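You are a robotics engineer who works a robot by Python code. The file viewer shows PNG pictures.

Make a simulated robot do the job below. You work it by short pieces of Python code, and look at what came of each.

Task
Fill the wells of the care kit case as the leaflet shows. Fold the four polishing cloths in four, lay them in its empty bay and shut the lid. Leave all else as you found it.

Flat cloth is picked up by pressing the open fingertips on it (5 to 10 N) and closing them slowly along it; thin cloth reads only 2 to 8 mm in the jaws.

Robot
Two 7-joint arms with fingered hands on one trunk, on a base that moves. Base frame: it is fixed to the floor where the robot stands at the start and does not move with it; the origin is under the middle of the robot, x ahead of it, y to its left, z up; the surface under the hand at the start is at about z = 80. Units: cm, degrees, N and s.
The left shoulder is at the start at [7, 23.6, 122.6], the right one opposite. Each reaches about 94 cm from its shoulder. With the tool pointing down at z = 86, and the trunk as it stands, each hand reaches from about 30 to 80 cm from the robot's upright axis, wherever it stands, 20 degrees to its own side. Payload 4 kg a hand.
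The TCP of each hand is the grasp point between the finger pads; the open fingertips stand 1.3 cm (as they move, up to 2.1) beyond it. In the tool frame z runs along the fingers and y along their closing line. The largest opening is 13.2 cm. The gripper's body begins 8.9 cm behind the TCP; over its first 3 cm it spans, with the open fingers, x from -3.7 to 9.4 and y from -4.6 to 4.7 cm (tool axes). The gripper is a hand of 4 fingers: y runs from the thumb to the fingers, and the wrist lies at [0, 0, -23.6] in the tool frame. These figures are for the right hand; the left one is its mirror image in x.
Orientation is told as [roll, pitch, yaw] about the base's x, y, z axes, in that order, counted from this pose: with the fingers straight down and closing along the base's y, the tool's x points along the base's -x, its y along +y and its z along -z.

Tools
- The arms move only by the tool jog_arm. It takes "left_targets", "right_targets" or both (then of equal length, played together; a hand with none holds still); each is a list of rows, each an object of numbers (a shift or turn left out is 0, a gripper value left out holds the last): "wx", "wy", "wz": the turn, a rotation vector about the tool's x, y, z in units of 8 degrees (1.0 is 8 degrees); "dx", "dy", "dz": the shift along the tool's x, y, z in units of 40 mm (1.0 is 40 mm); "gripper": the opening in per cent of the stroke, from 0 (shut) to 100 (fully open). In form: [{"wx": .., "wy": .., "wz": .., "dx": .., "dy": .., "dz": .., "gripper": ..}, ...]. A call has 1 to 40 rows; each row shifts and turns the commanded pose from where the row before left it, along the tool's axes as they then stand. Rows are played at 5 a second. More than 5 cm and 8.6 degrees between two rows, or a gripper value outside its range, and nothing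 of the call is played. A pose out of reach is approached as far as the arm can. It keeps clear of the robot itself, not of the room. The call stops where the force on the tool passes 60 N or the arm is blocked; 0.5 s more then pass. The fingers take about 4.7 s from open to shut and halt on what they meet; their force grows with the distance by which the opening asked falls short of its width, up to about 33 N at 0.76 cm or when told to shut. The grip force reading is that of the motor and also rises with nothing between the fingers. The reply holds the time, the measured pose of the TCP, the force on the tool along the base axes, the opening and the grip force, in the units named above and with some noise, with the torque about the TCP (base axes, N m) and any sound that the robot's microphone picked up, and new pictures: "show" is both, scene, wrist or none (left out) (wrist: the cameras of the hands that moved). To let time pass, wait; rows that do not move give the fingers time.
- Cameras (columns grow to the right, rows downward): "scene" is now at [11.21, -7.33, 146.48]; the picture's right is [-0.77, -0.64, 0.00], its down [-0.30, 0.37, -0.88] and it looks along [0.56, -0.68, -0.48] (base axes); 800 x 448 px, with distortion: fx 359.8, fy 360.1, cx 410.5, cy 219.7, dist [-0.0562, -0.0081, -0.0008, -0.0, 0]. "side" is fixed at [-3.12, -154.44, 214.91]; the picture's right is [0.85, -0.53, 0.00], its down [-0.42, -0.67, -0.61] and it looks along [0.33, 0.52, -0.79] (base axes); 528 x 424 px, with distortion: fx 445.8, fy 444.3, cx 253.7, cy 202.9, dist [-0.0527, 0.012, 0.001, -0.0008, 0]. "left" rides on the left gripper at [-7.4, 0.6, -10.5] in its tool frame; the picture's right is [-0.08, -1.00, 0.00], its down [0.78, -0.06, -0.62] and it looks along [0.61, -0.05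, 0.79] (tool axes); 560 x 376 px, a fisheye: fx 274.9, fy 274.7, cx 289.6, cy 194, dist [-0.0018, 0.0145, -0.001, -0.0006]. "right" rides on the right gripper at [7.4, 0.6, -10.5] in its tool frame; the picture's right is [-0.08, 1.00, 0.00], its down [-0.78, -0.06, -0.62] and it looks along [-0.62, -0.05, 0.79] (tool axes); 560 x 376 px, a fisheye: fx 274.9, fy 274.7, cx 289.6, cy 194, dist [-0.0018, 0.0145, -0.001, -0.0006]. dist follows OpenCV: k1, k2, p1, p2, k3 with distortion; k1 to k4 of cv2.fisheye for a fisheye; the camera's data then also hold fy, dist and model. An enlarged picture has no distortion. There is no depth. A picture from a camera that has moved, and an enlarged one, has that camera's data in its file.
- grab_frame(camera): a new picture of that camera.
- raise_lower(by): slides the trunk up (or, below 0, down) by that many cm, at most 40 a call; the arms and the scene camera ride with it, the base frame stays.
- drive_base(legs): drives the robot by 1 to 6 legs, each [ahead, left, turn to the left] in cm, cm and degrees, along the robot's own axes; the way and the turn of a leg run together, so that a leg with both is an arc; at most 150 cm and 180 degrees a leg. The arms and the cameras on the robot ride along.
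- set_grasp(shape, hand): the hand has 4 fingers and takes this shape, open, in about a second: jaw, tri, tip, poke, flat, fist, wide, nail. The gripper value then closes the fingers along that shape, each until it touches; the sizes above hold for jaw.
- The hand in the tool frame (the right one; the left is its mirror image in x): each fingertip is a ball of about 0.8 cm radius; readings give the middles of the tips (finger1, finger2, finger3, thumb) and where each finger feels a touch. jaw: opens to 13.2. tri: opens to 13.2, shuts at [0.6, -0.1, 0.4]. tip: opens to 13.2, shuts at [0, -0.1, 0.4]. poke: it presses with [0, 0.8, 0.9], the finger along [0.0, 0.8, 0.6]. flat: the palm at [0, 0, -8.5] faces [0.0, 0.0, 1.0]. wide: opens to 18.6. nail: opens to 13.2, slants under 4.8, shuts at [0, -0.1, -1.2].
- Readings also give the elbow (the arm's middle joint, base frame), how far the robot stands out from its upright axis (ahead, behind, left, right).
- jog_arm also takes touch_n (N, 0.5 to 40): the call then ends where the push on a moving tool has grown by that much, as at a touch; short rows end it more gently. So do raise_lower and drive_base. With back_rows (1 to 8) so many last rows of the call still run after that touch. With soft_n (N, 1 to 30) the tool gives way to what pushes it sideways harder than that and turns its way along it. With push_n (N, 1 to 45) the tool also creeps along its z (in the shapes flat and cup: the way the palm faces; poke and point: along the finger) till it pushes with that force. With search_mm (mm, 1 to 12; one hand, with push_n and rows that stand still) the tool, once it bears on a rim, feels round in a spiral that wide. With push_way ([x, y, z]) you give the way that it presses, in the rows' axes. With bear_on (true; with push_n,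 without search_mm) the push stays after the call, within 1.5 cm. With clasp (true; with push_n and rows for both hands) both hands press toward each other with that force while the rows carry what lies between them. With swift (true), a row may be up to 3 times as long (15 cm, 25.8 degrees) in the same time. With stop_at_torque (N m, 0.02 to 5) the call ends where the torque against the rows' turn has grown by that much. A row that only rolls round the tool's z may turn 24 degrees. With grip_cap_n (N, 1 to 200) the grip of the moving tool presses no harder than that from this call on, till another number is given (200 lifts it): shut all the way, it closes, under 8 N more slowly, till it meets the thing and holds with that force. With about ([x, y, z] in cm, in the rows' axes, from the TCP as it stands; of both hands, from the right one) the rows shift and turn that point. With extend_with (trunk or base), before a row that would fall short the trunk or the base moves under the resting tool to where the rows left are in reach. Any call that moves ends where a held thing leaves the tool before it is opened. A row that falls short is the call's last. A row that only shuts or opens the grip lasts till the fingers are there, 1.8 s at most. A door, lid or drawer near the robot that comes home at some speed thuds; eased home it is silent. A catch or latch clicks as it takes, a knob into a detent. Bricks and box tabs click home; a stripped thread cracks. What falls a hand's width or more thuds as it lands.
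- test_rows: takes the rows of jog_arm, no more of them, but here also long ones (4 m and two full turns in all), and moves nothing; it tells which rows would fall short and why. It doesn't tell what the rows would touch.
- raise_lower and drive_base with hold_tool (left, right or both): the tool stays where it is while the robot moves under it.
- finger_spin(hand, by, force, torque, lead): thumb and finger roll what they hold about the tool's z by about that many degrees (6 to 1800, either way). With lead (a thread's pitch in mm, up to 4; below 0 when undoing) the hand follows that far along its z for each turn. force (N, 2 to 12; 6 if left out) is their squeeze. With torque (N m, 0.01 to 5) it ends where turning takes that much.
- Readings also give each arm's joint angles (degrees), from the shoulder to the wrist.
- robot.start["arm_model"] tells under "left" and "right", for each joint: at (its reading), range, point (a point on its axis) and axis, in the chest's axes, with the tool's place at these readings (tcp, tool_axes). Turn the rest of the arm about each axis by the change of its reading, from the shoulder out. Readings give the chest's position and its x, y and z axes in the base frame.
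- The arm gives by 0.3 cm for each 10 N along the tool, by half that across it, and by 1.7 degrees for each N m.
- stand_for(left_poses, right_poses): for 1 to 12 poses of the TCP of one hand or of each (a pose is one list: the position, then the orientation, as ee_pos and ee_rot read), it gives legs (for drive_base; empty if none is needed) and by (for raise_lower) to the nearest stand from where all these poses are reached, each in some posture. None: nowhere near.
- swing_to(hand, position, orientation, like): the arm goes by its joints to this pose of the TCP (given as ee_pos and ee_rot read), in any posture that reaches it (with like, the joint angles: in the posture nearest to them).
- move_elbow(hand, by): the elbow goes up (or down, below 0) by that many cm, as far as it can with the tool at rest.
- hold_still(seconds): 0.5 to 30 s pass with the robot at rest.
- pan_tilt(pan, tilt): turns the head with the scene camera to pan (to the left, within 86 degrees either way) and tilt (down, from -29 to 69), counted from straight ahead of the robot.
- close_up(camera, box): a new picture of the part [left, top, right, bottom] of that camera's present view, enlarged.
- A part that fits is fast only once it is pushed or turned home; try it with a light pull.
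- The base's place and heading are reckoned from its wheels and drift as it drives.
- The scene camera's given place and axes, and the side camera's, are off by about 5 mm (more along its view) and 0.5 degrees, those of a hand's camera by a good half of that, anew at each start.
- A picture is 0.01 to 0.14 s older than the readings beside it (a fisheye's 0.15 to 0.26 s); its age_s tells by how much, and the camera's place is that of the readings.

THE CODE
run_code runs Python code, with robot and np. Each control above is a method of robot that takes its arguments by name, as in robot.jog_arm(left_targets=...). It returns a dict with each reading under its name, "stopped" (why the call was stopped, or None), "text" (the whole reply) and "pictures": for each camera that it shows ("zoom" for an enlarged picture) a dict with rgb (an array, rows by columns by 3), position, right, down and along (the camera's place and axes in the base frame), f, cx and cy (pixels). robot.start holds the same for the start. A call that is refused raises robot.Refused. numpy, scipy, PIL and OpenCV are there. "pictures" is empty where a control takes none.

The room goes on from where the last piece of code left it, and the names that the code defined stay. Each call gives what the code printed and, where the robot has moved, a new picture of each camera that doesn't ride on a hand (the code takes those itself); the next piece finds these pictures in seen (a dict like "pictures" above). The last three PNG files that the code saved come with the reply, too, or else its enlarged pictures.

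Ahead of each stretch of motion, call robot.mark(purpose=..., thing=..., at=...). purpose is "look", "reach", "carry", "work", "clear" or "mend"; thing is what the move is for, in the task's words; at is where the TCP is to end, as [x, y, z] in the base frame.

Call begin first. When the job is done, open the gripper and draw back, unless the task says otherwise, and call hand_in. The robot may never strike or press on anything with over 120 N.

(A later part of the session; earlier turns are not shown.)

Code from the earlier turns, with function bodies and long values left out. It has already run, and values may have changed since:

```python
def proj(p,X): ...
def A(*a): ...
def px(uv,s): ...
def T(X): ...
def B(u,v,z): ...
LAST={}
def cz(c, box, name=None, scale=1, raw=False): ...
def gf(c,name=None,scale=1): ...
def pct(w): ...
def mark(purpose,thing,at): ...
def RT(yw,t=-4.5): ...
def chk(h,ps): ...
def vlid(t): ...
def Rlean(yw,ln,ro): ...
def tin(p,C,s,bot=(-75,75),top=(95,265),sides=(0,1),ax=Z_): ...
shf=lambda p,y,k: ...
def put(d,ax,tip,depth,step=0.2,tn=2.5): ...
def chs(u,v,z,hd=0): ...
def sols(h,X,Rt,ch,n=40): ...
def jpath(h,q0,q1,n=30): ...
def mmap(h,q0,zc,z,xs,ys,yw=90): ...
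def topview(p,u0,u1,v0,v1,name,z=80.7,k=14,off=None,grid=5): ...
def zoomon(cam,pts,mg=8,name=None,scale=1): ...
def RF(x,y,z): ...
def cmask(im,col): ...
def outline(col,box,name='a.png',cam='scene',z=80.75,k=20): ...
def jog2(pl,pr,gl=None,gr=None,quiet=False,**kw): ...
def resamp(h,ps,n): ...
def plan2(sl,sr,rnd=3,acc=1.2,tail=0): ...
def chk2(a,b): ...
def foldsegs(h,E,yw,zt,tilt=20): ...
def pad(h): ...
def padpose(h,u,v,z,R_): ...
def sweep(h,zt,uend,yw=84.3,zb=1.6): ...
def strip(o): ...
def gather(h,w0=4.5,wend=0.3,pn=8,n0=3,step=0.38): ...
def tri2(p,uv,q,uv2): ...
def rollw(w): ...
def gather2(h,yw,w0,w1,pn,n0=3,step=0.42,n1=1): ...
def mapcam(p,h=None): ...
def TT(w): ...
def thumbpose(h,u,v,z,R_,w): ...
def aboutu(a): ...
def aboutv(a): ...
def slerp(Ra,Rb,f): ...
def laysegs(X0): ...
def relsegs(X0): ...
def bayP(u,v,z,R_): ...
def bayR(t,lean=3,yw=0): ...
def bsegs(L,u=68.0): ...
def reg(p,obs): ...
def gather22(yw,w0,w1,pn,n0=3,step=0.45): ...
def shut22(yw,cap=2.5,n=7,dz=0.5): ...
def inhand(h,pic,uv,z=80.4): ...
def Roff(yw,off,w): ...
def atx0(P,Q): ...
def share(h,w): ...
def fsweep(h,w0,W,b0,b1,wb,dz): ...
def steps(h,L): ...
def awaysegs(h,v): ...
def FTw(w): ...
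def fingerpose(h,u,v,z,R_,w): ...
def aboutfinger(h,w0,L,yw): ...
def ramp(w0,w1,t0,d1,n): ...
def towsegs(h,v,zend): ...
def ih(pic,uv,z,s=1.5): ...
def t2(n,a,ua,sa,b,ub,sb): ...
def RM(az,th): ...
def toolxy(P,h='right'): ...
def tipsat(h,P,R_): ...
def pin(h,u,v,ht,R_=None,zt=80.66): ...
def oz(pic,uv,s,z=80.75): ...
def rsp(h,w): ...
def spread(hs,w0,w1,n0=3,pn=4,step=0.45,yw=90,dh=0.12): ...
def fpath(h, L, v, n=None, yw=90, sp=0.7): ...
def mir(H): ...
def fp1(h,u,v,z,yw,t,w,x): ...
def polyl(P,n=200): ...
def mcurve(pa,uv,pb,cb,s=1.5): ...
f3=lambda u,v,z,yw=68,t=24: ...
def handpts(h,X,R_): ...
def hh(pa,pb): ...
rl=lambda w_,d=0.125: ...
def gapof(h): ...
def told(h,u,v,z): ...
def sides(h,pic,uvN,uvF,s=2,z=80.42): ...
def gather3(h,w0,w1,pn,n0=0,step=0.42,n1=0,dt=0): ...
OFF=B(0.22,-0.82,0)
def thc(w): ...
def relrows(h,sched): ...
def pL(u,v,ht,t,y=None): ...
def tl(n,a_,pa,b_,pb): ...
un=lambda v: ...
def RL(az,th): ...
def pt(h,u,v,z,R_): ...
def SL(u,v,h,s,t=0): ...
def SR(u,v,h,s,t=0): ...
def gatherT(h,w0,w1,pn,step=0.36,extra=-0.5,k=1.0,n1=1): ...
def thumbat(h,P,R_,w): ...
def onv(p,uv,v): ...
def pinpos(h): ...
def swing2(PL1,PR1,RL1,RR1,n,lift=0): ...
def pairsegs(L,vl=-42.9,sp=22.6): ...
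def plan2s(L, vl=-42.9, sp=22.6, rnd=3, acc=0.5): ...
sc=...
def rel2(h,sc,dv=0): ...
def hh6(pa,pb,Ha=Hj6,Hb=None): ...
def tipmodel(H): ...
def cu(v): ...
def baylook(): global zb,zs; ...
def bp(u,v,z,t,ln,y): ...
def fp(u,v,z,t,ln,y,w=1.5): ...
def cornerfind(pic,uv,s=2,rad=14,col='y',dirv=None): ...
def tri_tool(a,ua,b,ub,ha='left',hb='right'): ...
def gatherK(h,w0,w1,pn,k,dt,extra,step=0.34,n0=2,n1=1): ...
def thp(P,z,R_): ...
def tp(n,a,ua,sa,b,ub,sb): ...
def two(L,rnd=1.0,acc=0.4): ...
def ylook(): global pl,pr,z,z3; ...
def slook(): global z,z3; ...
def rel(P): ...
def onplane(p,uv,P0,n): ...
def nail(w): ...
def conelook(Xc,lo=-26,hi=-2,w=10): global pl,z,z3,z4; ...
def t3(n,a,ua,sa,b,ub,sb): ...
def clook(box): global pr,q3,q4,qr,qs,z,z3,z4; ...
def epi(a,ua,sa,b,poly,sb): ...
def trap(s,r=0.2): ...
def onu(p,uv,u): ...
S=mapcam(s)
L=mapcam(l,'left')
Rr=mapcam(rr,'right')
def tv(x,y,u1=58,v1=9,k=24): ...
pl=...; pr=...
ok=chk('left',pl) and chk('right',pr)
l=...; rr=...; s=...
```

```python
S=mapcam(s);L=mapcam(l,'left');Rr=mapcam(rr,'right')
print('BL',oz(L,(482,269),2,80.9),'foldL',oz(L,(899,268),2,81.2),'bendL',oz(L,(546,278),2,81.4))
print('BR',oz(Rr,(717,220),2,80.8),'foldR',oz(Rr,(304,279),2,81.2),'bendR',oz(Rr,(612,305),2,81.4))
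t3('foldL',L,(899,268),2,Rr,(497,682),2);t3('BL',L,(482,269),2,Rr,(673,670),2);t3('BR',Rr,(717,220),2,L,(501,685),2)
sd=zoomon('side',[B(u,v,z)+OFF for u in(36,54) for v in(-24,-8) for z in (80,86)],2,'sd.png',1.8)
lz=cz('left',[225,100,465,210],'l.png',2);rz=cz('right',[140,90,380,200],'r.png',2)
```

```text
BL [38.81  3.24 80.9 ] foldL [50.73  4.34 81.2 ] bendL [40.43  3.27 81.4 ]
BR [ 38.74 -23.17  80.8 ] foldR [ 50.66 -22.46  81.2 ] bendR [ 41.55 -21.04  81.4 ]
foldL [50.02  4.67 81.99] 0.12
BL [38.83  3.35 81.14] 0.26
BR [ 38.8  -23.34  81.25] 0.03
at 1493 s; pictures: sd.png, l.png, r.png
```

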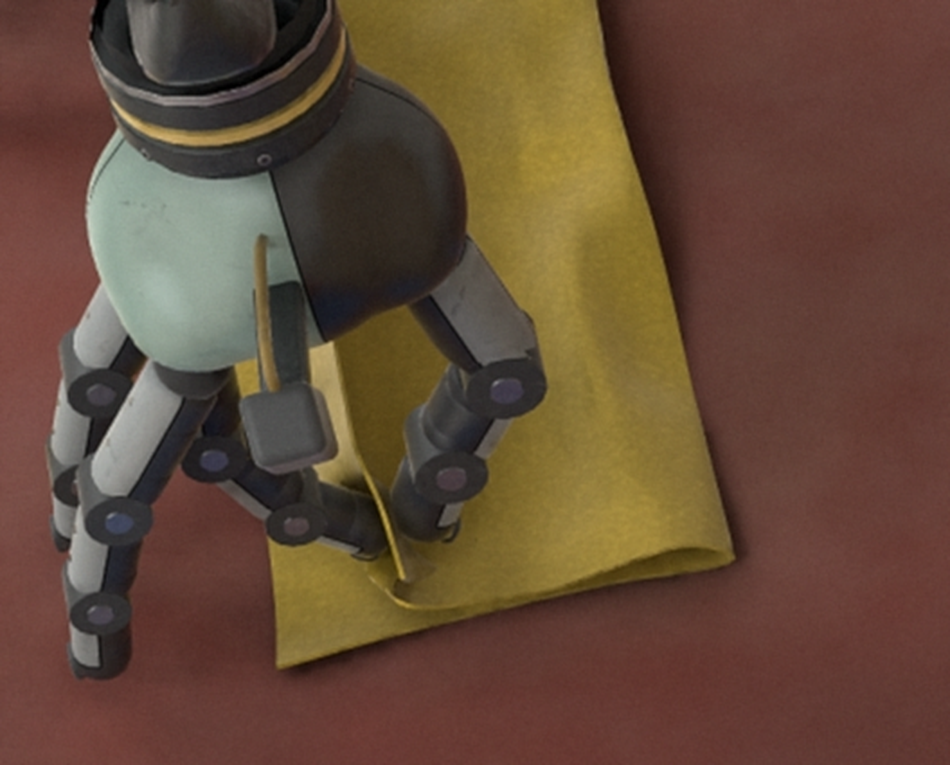

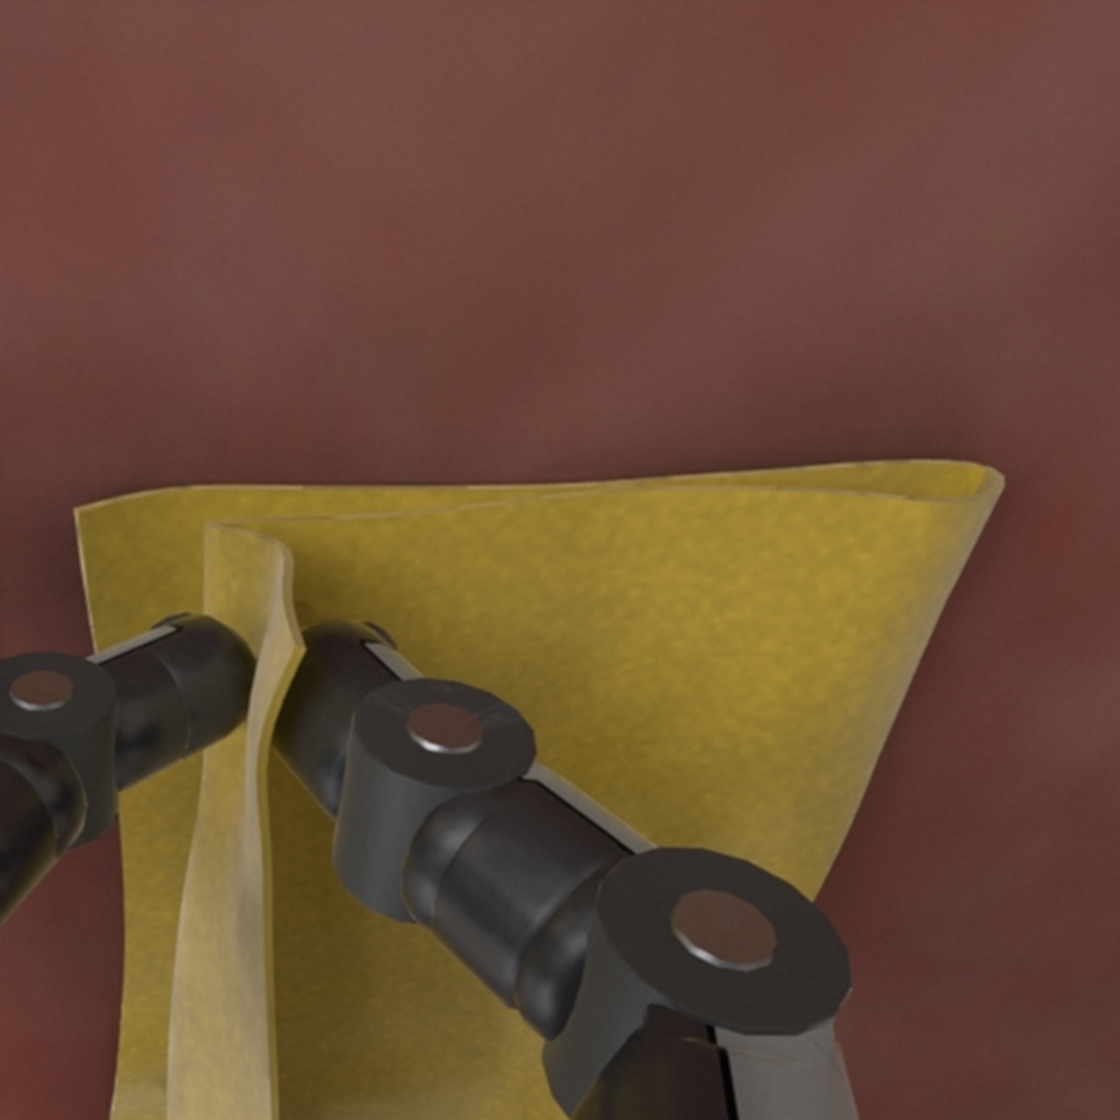

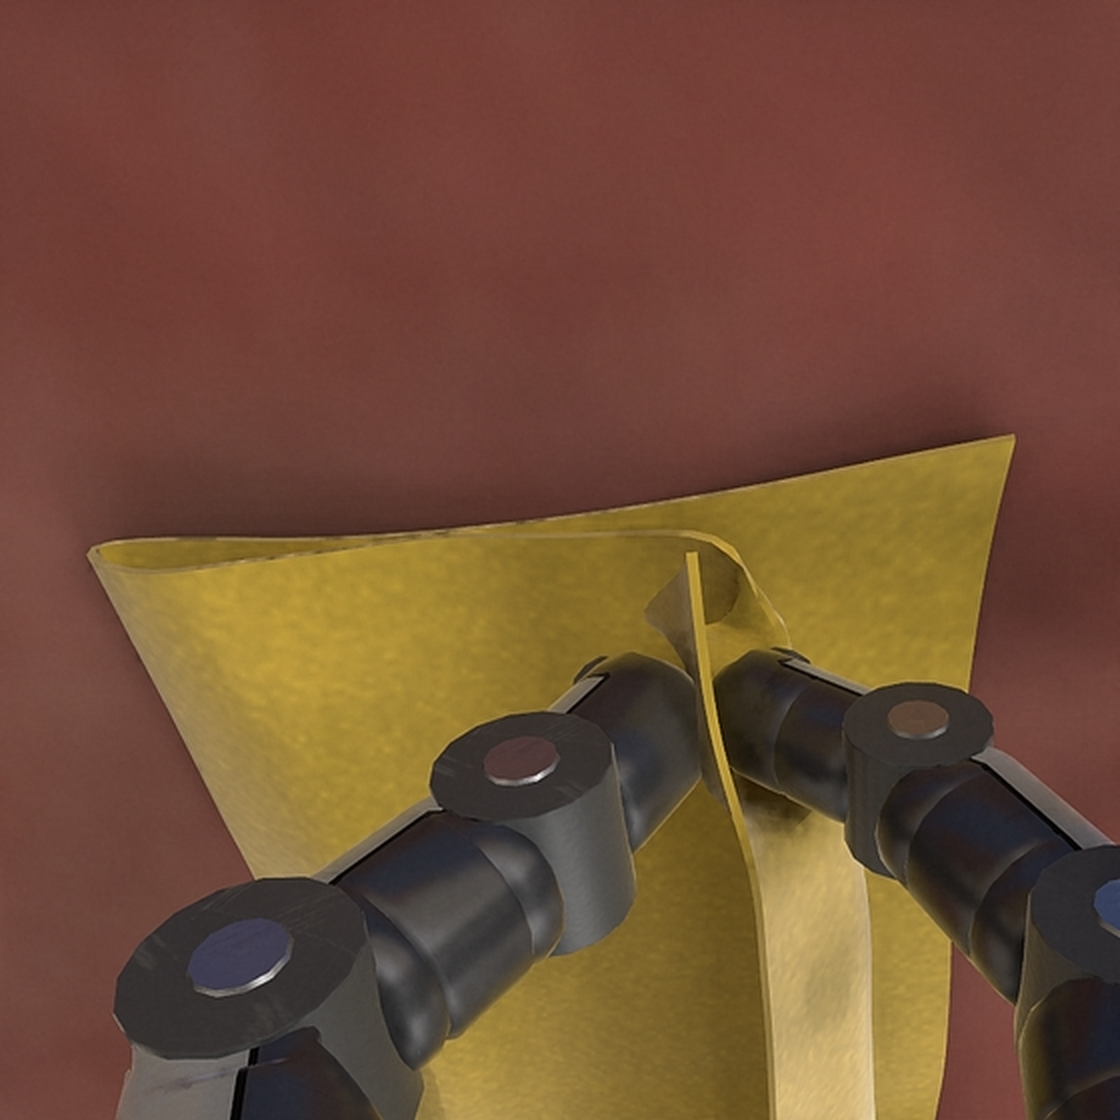

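```python
pl,pr=plan2s([(43.0,85.6,1.2,0.1,6,1.2),(47.3,89.6,1.1,0.2,4,1.4),(51.9,92.6,0.8,0.3,-2,1.2)],vl=1.8,sp=22.1)
ok=chk('left',pl) and chk('right',pr);print(len(pl),ok)
if ok:
    mark('mend','yellow polishing cloth',pl[-1][0])
    r=jog2(pl,pr,[None]*len(pl),[None]*len(pl));print(gapof('left'),gapof('right'))
    sd=zoomon('side',[B(u,v,z)+OFF for u in(36,56) for v in(-24,-8) for z in (80,94)],2,'sd.png',1.5)
    l=gf('left','l.png',2);rr=gf('right','r.png',2)
```

```text
14 True
t=1498.7 stopped=None
 left T=[52.21  0.92 92.71] rot=[ 2.    0.   90.13] F=[-0.86 -0.27  0.5 ] w=0.0 gf=8.2 q=[  97   27 -118   96  -65    5  -22]
 right T=[ 52.91 -21.59  93.05] rot=[ 2.1   0.   90.13] F=[ 0.36  0.53 -0.4 ] w=0.0 gf=8.7 q=[  98   14 -121   89  -62   11  -15]
 left joints allow a turn about the tool's z of: [160.0, -200.0]
 right joints allow a turn about the tool's z of: [190.0, -170.0]
0.13 0.02
at 1499 s; pictures: scene, side, sd.png, l.png, r.png
```

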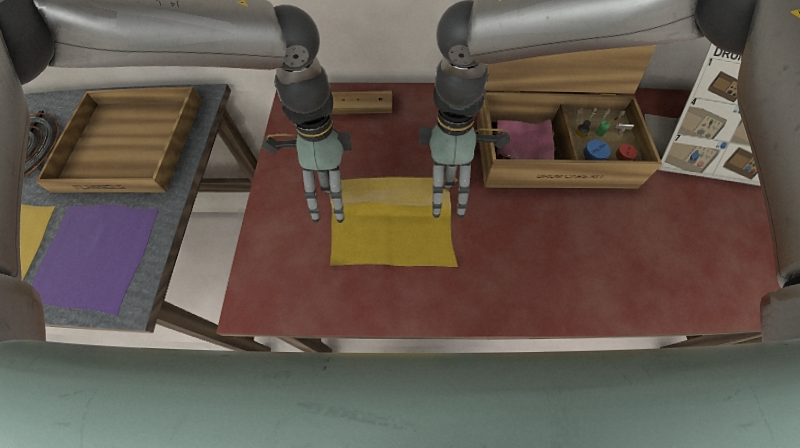

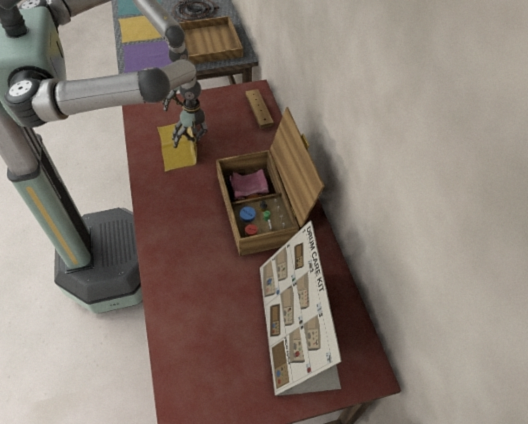

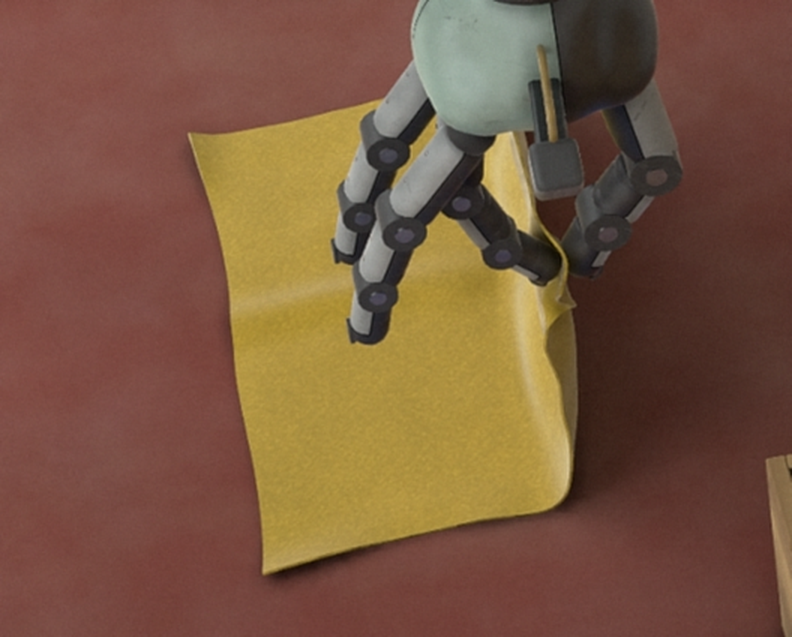

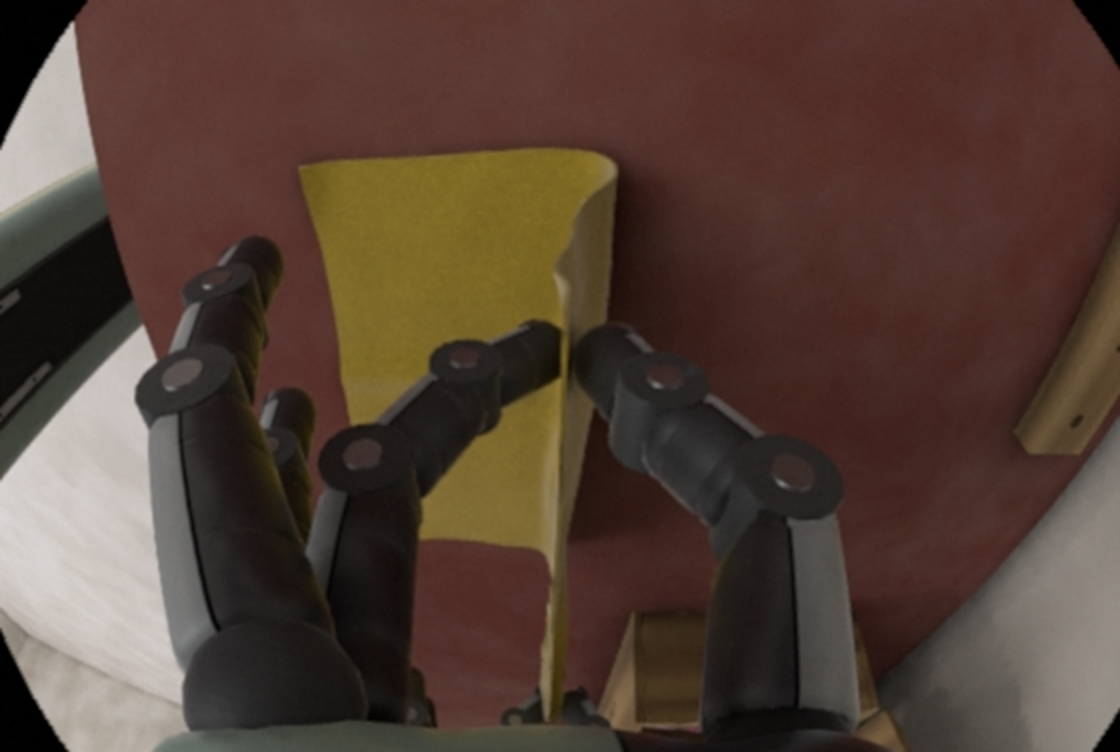

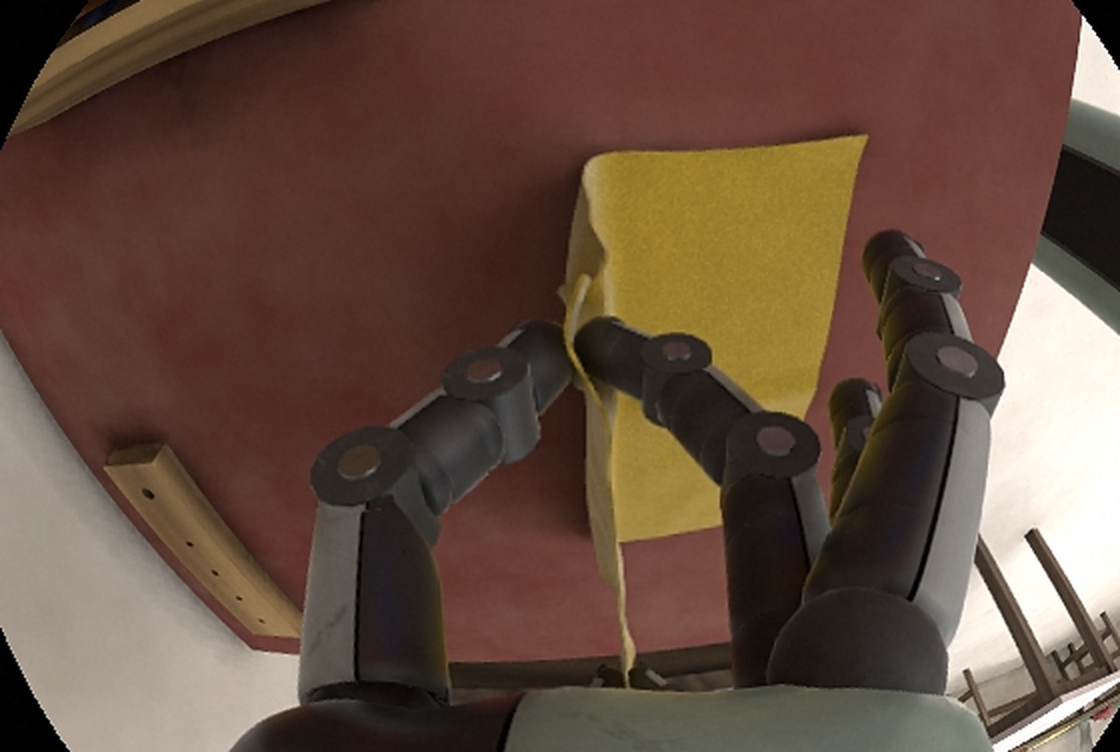

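```python
L=mapcam(l,'left');Rr=mapcam(rr,'right')
print('BL',oz(L,(299,166),2,81.0),'foldL',oz(L,(617,170),2,81.8),'BR',oz(Rr,(868,135),2,81.0),'foldR',oz(Rr,(584,168),2,81.8))
pl,pr=plan2s([(49.6,91.9,0.8,0.3,3,1.1),(46.6,89.8,1.0,0.2,9,1.1),(43.9,86.0,1.1,0.1,10,1.0),(42.5,82.9,1.15,0,5,0.7)],vl=1.7,sp=22.1)
ok=chk('left',pl) and chk('right',pr);print(len(pl),ok)
if ok:
    mark('work','yellow polishing cloth',pl[-1][0])
    r=jog2(pl,pr,[None]*len(pl),[None]*len(pl));print(gapof('left'),gapof('right'))
    s=zoomon('scene',[B(u,v,80.7)+OFF for u in(30,58) for v in(9,-27)],8)
    topview(s,30,58,-27,9,'a.png',k=24)
    l=gf('left','l.png',2);rr=gf('right','r.png',2)
```

```text
BL [38.88  3.24 81.  ] foldL [53.04  3.71 81.8 ] BR [ 38.62 -23.15  81.  ] foldR [ 51.88 -22.09  81.8 ]
17 True
t=1503.3 stopped=None
 left T=[42.82  0.74 82.93] rot=[-5.3  -0.1  90.13] F=[-0.63  0.01  0.4 ] w=0.0 gf=8.3 q=[  86   30 -124  110  -55  -21  -14]
 right T=[ 43.75 -21.79  83.08] rot=[-4.8   0.2  90.03] F=[ 0.32  0.31 -0.2 ] w=0.0 gf=8.2 q=[  89   14 -127  104  -54  -14   -4]
 left joints allow a turn about the tool's z of: [160.0, -190.0]
 right joints allow a turn about the tool's z of: [190.0, -180.0]
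0.13 0.02
at 1503 s; pictures: scene, side, a.png, l.png, r.png
```

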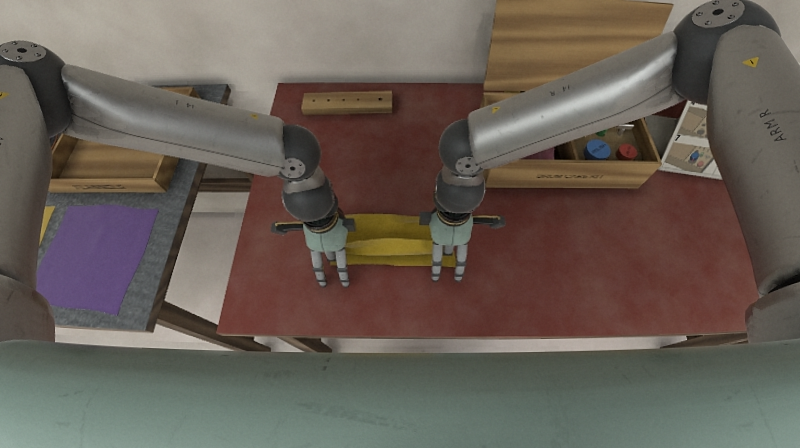

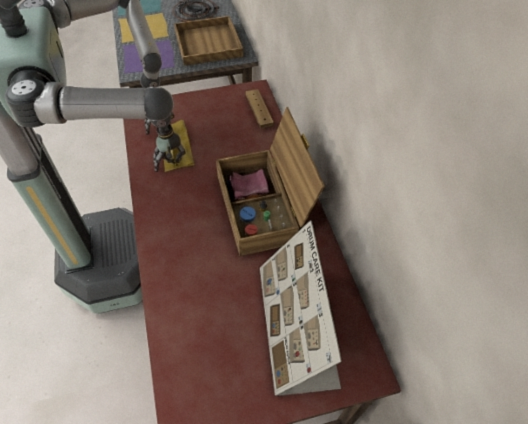

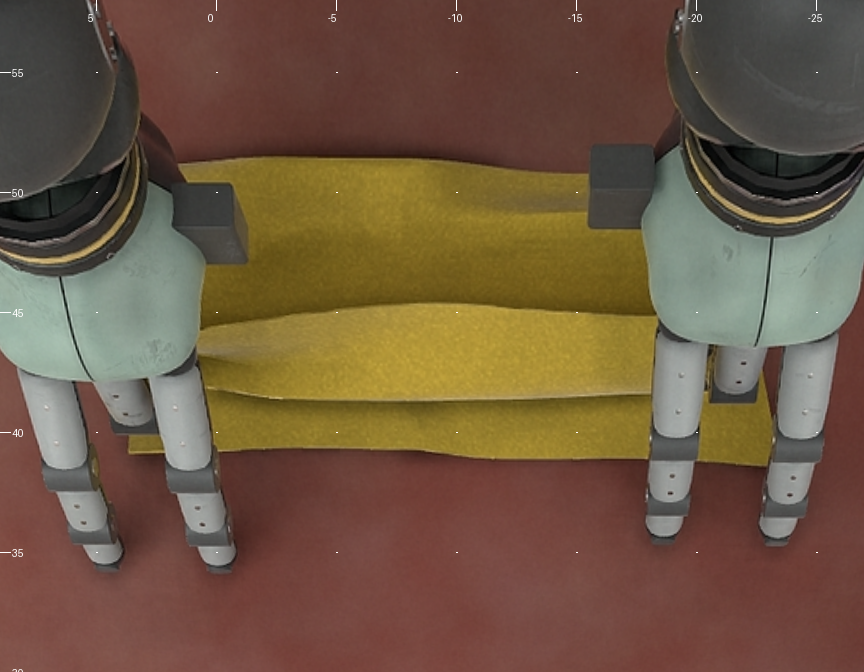

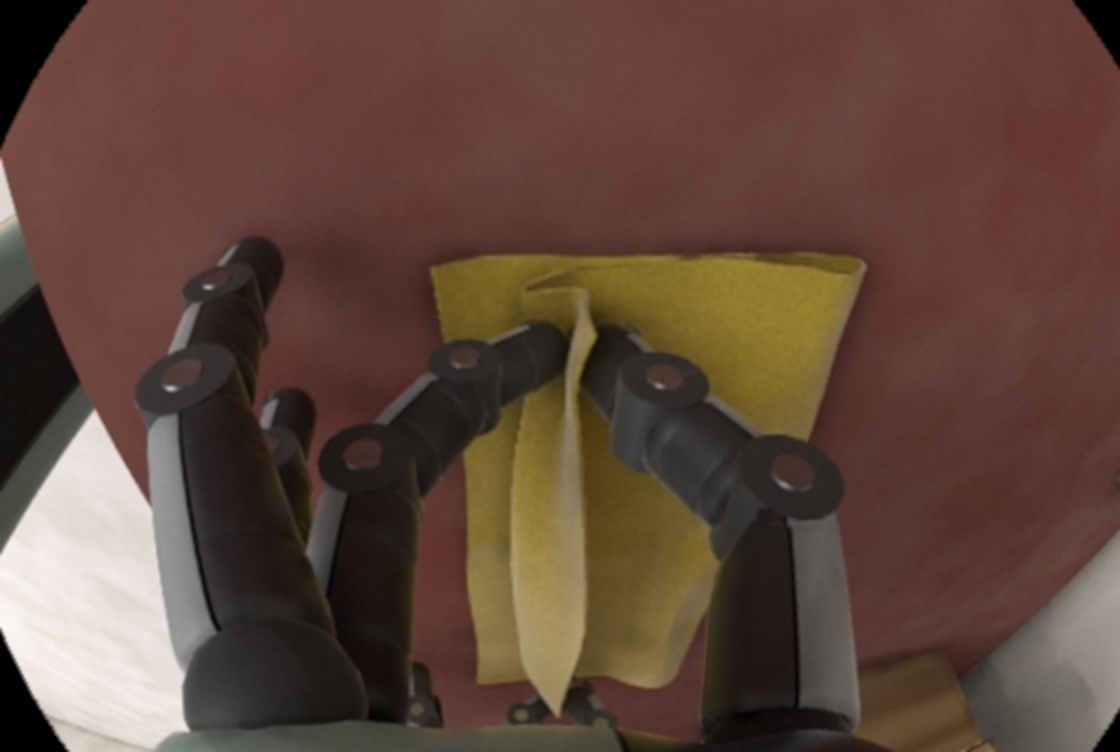

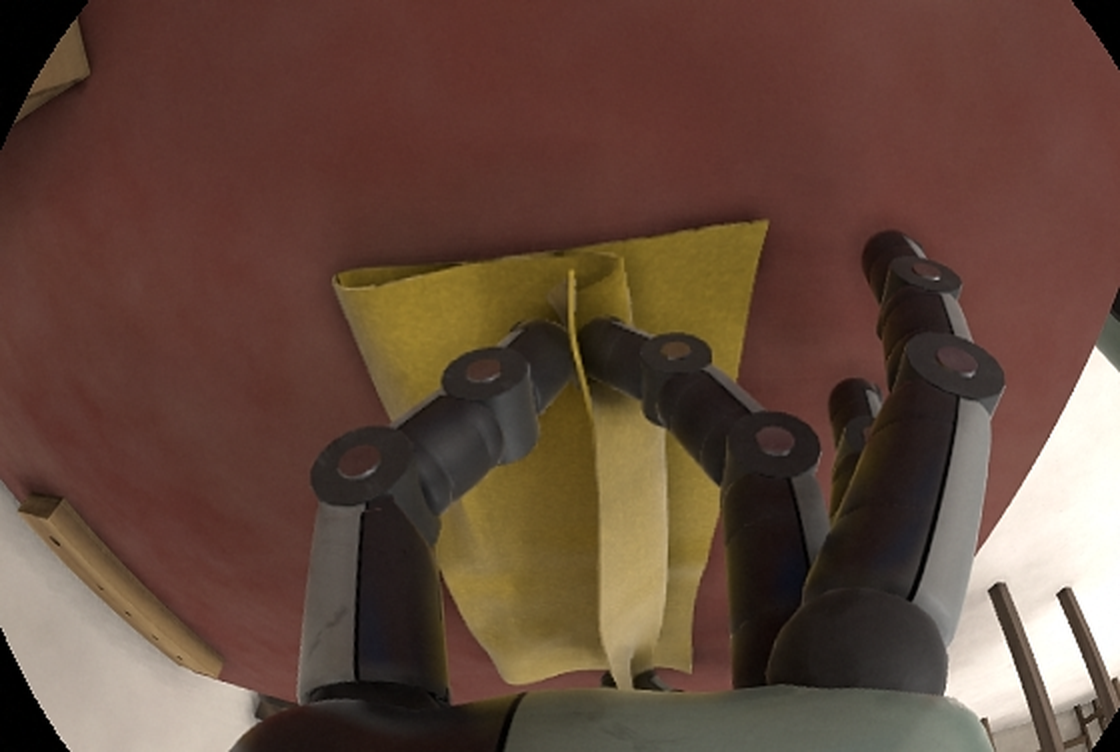

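```python
pl,pr=plan2s([(40.3,82.9,0.9,0,5,0.7)],vl=1.7,sp=22.1)
ok=chk('left',pl) and chk('right',pr);print(len(pl),ok,LAST['left_fingertips'],LAST['right_fingertips'])
def rel3(h,X,Rm,sc,dv=0):
    C=X+Rm@A(*LAST[h+'_fingertips'][3]);return [(C+B(-du,dv*min(1,du/3),dz)-RT(90,t)@thc(w),RT(90,t)) for w,du,dz,t in sc]
rl=rel3('left',*pl[-1],sc,0.3);rr_=rel3('right',*pr[-1],sc,-0.4);g=[None]*len(pl)+[pct(s_[0]) for s_ in sc]
print([T(p[0]).round(1) for p in rl])
ok=ok and chk('left',pl+rl) and chk('right',pr+rr_);print(ok)
```

```text
5 True [[-2.29, 7.72, 0.41], [-0.01, 0.69, 0.69], [2.32, 7.82, 0.38], [0.07, -1.02, 0.47]] [[2.34, 7.82, 0.28], [-0.02, 0.54, 0.62], [-2.36, 7.73, 0.41], [0.0, -1.06, 0.38]]
[array([40.4,  0.7, 82.9]), array([39.9,  0.7, 82.7]), array([39.1,  0.7, 82.5]), array([38.1,  0.8, 82.3]), array([37. ,  0.9, 82.4]), array([36.1,  1. , 82.5]), array([35.5,  1. , 83. ]), array([35.3,  1. , 84.1]), array([35.6,  1. , 85.9]), array([36.3,  1. , 88. ]), array([37.2,  0.9, 90.1]), array([38. ,  0.8, 91.9]), array([38.5,  0.7, 92.9])]
True
at 1503 s; pictures: scene, side
```

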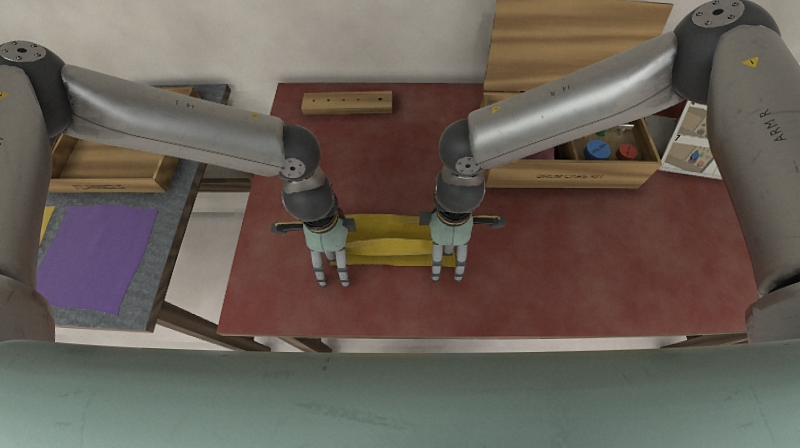

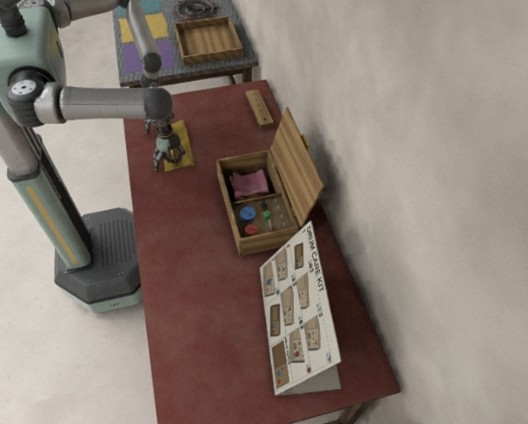

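```python
mark('work','yellow polishing cloth',pl[-1][0])
r=jog2(pl,pr,[None]*len(pl),[None]*len(pl),quiet=True)
mark('clear','yellow polishing cloth',rl[-1][0])
g=[pct(s_[0]) for s_ in sc]
r=jog2(rl,rr_,g,g,grip_cap_n=200)
s=zoomon('scene',[B(u,v,80.7)+OFF for u in(30,58) for v in(9,-27)],8)
topview(s,30,58,-27,9,'a.png',k=24)
l=gf('left','l.png',2);rr=gf('right','r.png',2)
```

```text
t=1508.5 stopped=None
 left T=[38.35  0.93 92.67] rot=[-0.2   0.   90.13] F=[-1.04 -0.02  0.6 ] w=3.3 gf=0.1 q=[  97   34 -120  126  -65  -10   -2]
 right T=[ 39.03 -21.85  92.93] rot=[ 0.2   0.2  90.03] F=[ 0.19  0.06 -0.3 ] w=3.36 gf=0.0 q=[  99   18 -120  119  -62   -5    7]
 left joints allow a turn about the tool's z of: [170.0, -170.0]
 right joints allow a turn about the tool's z of: [170.0, -190.0]
at 1509 s; pictures: scene, side, a.png, l.png, r.png
```

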